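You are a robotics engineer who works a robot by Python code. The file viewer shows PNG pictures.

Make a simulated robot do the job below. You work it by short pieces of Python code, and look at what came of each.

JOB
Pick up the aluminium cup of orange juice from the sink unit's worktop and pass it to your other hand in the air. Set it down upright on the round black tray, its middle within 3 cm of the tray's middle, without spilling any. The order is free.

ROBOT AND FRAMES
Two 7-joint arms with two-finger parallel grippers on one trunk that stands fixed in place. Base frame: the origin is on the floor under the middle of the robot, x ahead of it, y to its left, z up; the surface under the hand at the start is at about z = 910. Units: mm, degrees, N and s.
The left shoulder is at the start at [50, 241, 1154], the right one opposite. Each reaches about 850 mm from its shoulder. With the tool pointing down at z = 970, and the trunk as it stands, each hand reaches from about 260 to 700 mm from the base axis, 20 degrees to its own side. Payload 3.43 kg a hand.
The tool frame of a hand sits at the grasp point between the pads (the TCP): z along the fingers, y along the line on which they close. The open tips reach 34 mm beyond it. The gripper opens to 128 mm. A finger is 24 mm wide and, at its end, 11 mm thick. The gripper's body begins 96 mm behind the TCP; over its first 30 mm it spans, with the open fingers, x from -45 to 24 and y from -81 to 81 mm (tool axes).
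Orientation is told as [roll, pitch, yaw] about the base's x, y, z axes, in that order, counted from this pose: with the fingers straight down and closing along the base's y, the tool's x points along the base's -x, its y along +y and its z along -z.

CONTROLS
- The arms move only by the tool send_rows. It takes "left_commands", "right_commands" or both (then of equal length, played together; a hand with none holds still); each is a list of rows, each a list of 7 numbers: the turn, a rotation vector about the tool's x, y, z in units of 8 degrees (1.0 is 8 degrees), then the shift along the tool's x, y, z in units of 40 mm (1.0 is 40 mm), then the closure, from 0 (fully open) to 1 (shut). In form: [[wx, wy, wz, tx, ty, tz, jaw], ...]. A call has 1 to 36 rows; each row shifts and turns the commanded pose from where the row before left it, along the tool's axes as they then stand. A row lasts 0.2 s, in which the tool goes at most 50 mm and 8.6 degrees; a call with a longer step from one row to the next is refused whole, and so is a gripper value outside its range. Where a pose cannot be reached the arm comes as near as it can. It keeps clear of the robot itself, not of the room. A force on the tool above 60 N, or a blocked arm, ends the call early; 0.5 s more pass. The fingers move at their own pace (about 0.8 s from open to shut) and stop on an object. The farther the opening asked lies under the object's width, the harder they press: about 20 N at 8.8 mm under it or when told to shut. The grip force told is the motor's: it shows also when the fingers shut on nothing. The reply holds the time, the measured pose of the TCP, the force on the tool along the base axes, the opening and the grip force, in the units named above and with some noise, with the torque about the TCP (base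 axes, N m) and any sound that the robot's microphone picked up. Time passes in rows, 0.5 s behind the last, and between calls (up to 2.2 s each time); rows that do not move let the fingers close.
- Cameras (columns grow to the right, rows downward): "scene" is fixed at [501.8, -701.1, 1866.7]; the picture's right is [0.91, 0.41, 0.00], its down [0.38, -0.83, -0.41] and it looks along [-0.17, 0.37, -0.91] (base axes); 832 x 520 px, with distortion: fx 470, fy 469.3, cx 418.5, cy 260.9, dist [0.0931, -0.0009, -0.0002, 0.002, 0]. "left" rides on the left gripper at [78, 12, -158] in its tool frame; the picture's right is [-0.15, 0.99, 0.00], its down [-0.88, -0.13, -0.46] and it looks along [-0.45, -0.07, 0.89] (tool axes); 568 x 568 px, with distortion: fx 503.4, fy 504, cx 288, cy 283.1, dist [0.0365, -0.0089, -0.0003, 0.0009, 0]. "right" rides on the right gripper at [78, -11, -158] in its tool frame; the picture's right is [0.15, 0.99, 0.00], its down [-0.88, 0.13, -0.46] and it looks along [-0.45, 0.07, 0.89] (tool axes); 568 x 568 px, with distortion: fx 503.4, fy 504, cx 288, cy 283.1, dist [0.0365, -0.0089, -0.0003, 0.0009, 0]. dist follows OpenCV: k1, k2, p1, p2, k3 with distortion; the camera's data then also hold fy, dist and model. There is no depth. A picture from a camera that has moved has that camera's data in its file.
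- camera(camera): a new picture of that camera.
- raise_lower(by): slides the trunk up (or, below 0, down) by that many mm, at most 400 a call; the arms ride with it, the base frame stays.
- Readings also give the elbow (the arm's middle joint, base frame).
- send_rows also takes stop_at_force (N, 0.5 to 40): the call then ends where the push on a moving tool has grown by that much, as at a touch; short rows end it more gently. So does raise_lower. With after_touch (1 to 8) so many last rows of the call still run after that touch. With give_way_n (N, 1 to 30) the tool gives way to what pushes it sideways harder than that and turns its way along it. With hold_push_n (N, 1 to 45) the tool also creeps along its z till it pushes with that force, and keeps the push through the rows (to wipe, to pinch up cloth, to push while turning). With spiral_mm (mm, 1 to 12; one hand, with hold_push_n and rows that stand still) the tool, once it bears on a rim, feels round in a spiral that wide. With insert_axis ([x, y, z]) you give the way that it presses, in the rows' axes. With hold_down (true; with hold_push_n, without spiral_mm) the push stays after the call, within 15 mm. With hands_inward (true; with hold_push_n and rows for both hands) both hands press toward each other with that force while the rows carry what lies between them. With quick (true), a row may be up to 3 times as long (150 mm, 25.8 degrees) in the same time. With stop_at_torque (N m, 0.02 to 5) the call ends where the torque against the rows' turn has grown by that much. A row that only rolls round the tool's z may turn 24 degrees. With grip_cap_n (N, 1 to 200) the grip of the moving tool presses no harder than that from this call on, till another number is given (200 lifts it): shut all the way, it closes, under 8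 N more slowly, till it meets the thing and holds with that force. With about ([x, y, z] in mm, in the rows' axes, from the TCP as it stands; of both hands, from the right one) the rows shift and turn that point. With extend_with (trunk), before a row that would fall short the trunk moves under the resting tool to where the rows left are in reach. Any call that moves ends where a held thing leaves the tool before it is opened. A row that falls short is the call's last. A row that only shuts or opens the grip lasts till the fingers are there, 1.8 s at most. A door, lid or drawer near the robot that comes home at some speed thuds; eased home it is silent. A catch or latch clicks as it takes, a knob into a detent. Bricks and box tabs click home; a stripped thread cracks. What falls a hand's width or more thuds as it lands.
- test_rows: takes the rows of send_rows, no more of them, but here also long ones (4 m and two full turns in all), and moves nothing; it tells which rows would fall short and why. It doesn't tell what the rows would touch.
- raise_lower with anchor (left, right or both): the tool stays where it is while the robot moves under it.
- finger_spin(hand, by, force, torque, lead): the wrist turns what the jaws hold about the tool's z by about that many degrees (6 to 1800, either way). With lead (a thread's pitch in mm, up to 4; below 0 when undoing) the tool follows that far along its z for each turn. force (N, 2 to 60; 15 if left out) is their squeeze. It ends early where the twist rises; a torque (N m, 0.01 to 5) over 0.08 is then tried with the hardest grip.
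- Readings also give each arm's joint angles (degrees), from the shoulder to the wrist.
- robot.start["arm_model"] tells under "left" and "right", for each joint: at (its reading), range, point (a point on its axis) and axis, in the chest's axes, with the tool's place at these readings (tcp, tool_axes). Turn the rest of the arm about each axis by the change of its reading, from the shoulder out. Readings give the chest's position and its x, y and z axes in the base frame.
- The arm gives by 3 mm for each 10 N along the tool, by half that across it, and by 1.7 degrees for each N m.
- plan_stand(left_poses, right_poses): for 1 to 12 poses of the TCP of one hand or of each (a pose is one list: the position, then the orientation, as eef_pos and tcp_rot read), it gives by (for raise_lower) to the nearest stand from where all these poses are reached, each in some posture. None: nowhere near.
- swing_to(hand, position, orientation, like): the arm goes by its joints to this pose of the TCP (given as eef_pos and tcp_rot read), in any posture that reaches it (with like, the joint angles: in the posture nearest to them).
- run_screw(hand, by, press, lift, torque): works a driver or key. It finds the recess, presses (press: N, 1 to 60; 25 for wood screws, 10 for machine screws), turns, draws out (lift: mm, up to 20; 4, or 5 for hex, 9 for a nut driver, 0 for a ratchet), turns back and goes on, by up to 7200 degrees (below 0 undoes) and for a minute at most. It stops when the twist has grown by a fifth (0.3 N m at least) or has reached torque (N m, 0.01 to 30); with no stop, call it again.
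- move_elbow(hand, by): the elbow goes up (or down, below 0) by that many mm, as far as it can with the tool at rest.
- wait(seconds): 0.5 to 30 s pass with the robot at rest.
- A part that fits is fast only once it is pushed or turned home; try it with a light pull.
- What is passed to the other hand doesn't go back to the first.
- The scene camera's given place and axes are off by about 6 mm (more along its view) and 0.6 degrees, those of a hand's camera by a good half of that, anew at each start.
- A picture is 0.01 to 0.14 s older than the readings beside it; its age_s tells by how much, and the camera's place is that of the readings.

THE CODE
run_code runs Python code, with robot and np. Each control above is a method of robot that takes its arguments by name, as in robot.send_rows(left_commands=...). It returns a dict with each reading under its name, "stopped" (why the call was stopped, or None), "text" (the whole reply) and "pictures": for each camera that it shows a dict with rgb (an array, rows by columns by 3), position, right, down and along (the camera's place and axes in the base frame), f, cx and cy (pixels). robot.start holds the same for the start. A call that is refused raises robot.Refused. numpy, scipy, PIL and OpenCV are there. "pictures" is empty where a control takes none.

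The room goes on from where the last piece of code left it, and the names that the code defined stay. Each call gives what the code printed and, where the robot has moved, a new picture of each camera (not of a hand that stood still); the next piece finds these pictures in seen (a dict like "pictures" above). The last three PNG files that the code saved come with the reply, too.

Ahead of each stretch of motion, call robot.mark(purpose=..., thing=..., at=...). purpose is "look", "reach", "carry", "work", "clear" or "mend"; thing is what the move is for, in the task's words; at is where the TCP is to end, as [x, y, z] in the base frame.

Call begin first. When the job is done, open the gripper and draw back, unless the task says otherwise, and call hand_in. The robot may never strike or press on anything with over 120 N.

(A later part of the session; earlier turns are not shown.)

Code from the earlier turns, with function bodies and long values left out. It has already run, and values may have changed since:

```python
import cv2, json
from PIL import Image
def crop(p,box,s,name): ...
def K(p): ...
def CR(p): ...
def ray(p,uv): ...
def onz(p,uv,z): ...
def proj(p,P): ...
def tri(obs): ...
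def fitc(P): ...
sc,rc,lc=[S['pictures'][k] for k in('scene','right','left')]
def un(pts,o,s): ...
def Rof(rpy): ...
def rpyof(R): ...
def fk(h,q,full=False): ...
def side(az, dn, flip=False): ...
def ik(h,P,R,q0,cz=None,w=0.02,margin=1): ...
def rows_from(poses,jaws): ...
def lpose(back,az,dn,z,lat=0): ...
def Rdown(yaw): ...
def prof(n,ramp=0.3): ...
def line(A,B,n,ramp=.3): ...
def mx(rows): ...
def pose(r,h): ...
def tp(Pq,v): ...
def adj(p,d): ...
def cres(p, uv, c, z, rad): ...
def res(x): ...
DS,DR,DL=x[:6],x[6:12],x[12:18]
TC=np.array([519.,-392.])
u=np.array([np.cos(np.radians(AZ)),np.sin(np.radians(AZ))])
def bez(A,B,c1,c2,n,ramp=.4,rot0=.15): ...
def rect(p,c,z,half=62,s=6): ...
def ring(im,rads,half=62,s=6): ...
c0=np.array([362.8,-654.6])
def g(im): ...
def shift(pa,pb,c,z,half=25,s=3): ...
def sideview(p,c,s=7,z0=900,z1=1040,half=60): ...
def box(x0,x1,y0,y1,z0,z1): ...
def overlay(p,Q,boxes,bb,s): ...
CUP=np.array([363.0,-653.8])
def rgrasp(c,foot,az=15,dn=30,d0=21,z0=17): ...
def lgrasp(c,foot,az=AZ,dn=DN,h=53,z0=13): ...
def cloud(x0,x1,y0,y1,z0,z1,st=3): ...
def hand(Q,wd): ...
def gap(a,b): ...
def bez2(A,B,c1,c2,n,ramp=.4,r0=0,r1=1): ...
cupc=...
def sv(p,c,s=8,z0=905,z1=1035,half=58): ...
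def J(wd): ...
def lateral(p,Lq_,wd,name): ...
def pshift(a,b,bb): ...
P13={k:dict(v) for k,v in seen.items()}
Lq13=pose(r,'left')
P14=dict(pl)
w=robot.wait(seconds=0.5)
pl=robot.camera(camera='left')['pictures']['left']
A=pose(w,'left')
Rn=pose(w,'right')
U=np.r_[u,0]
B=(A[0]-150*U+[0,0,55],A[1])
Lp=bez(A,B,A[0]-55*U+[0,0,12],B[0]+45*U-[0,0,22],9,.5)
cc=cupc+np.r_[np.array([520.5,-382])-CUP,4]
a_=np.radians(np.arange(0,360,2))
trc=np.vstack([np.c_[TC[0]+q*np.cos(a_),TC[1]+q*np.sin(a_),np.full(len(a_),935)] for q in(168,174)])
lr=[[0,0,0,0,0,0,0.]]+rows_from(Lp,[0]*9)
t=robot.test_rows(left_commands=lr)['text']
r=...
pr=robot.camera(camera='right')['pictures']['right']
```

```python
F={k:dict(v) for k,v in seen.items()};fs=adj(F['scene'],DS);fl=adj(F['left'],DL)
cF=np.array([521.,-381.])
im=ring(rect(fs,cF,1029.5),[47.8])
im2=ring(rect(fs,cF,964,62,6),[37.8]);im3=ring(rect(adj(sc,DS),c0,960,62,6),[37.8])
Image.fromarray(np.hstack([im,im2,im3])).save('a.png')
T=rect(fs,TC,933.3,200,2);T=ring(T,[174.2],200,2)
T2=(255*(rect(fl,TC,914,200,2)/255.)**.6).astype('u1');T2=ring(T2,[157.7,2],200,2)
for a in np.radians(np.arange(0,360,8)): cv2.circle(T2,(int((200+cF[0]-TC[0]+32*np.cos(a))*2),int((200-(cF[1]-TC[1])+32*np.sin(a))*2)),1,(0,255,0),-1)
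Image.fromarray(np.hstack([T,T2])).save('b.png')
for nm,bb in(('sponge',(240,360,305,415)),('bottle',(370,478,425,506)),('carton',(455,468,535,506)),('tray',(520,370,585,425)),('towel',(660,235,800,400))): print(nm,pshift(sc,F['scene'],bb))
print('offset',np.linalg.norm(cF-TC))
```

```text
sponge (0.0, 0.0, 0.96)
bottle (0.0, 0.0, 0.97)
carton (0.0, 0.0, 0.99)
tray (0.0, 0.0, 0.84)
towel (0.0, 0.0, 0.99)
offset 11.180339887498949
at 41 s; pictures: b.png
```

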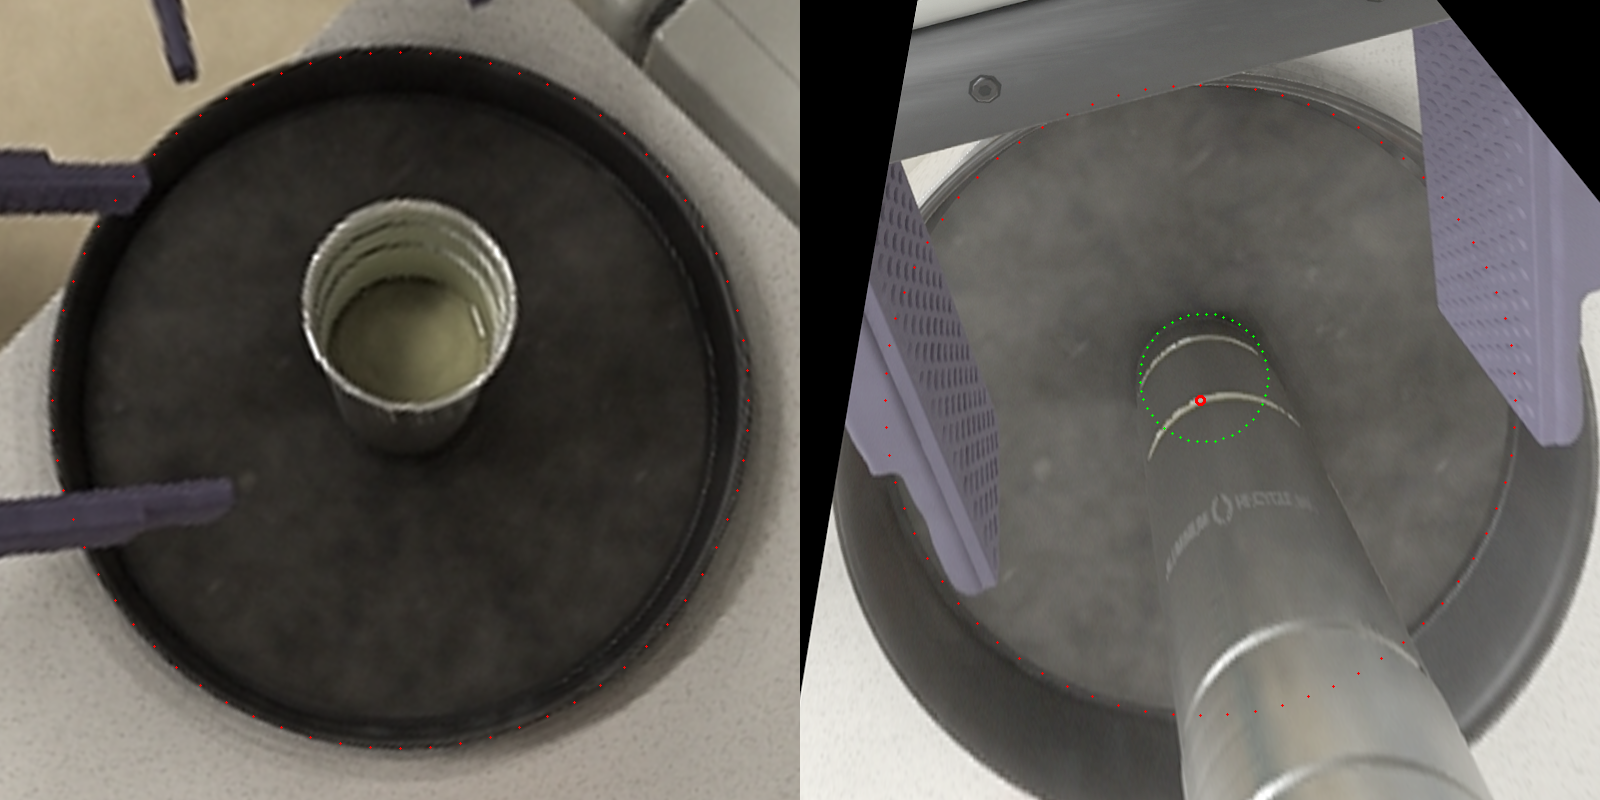

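View /workdir/runs/start0/a.png

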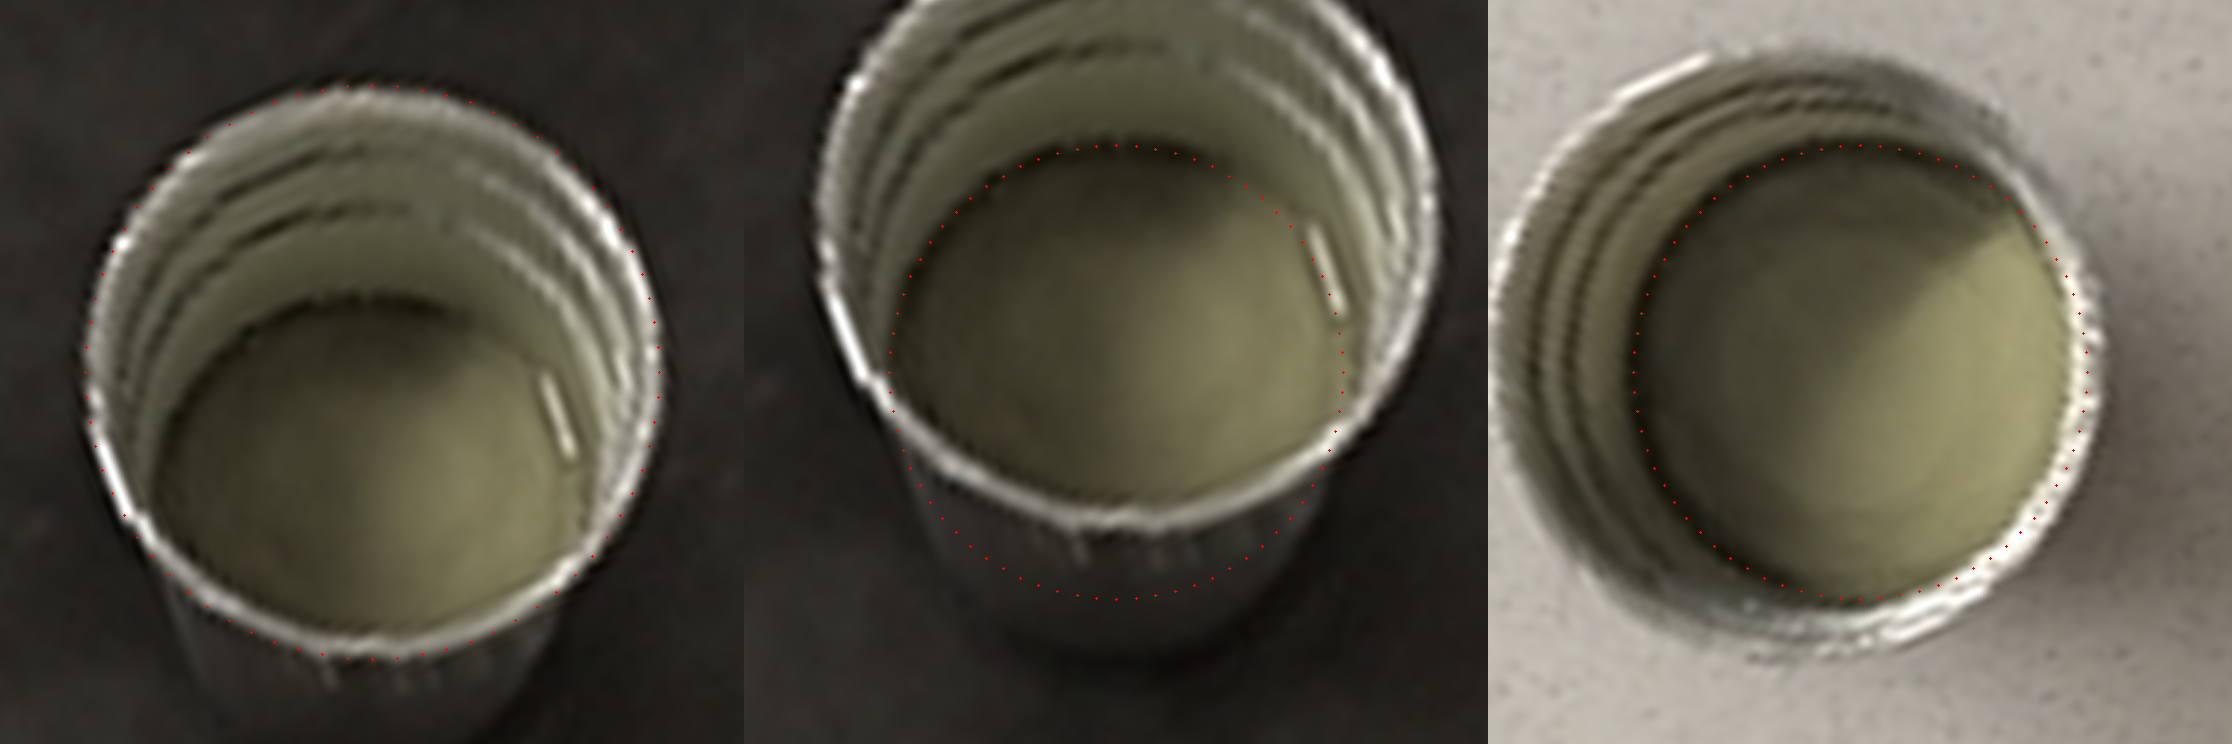

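Request:
hand_in()

```text
Handed in.
```

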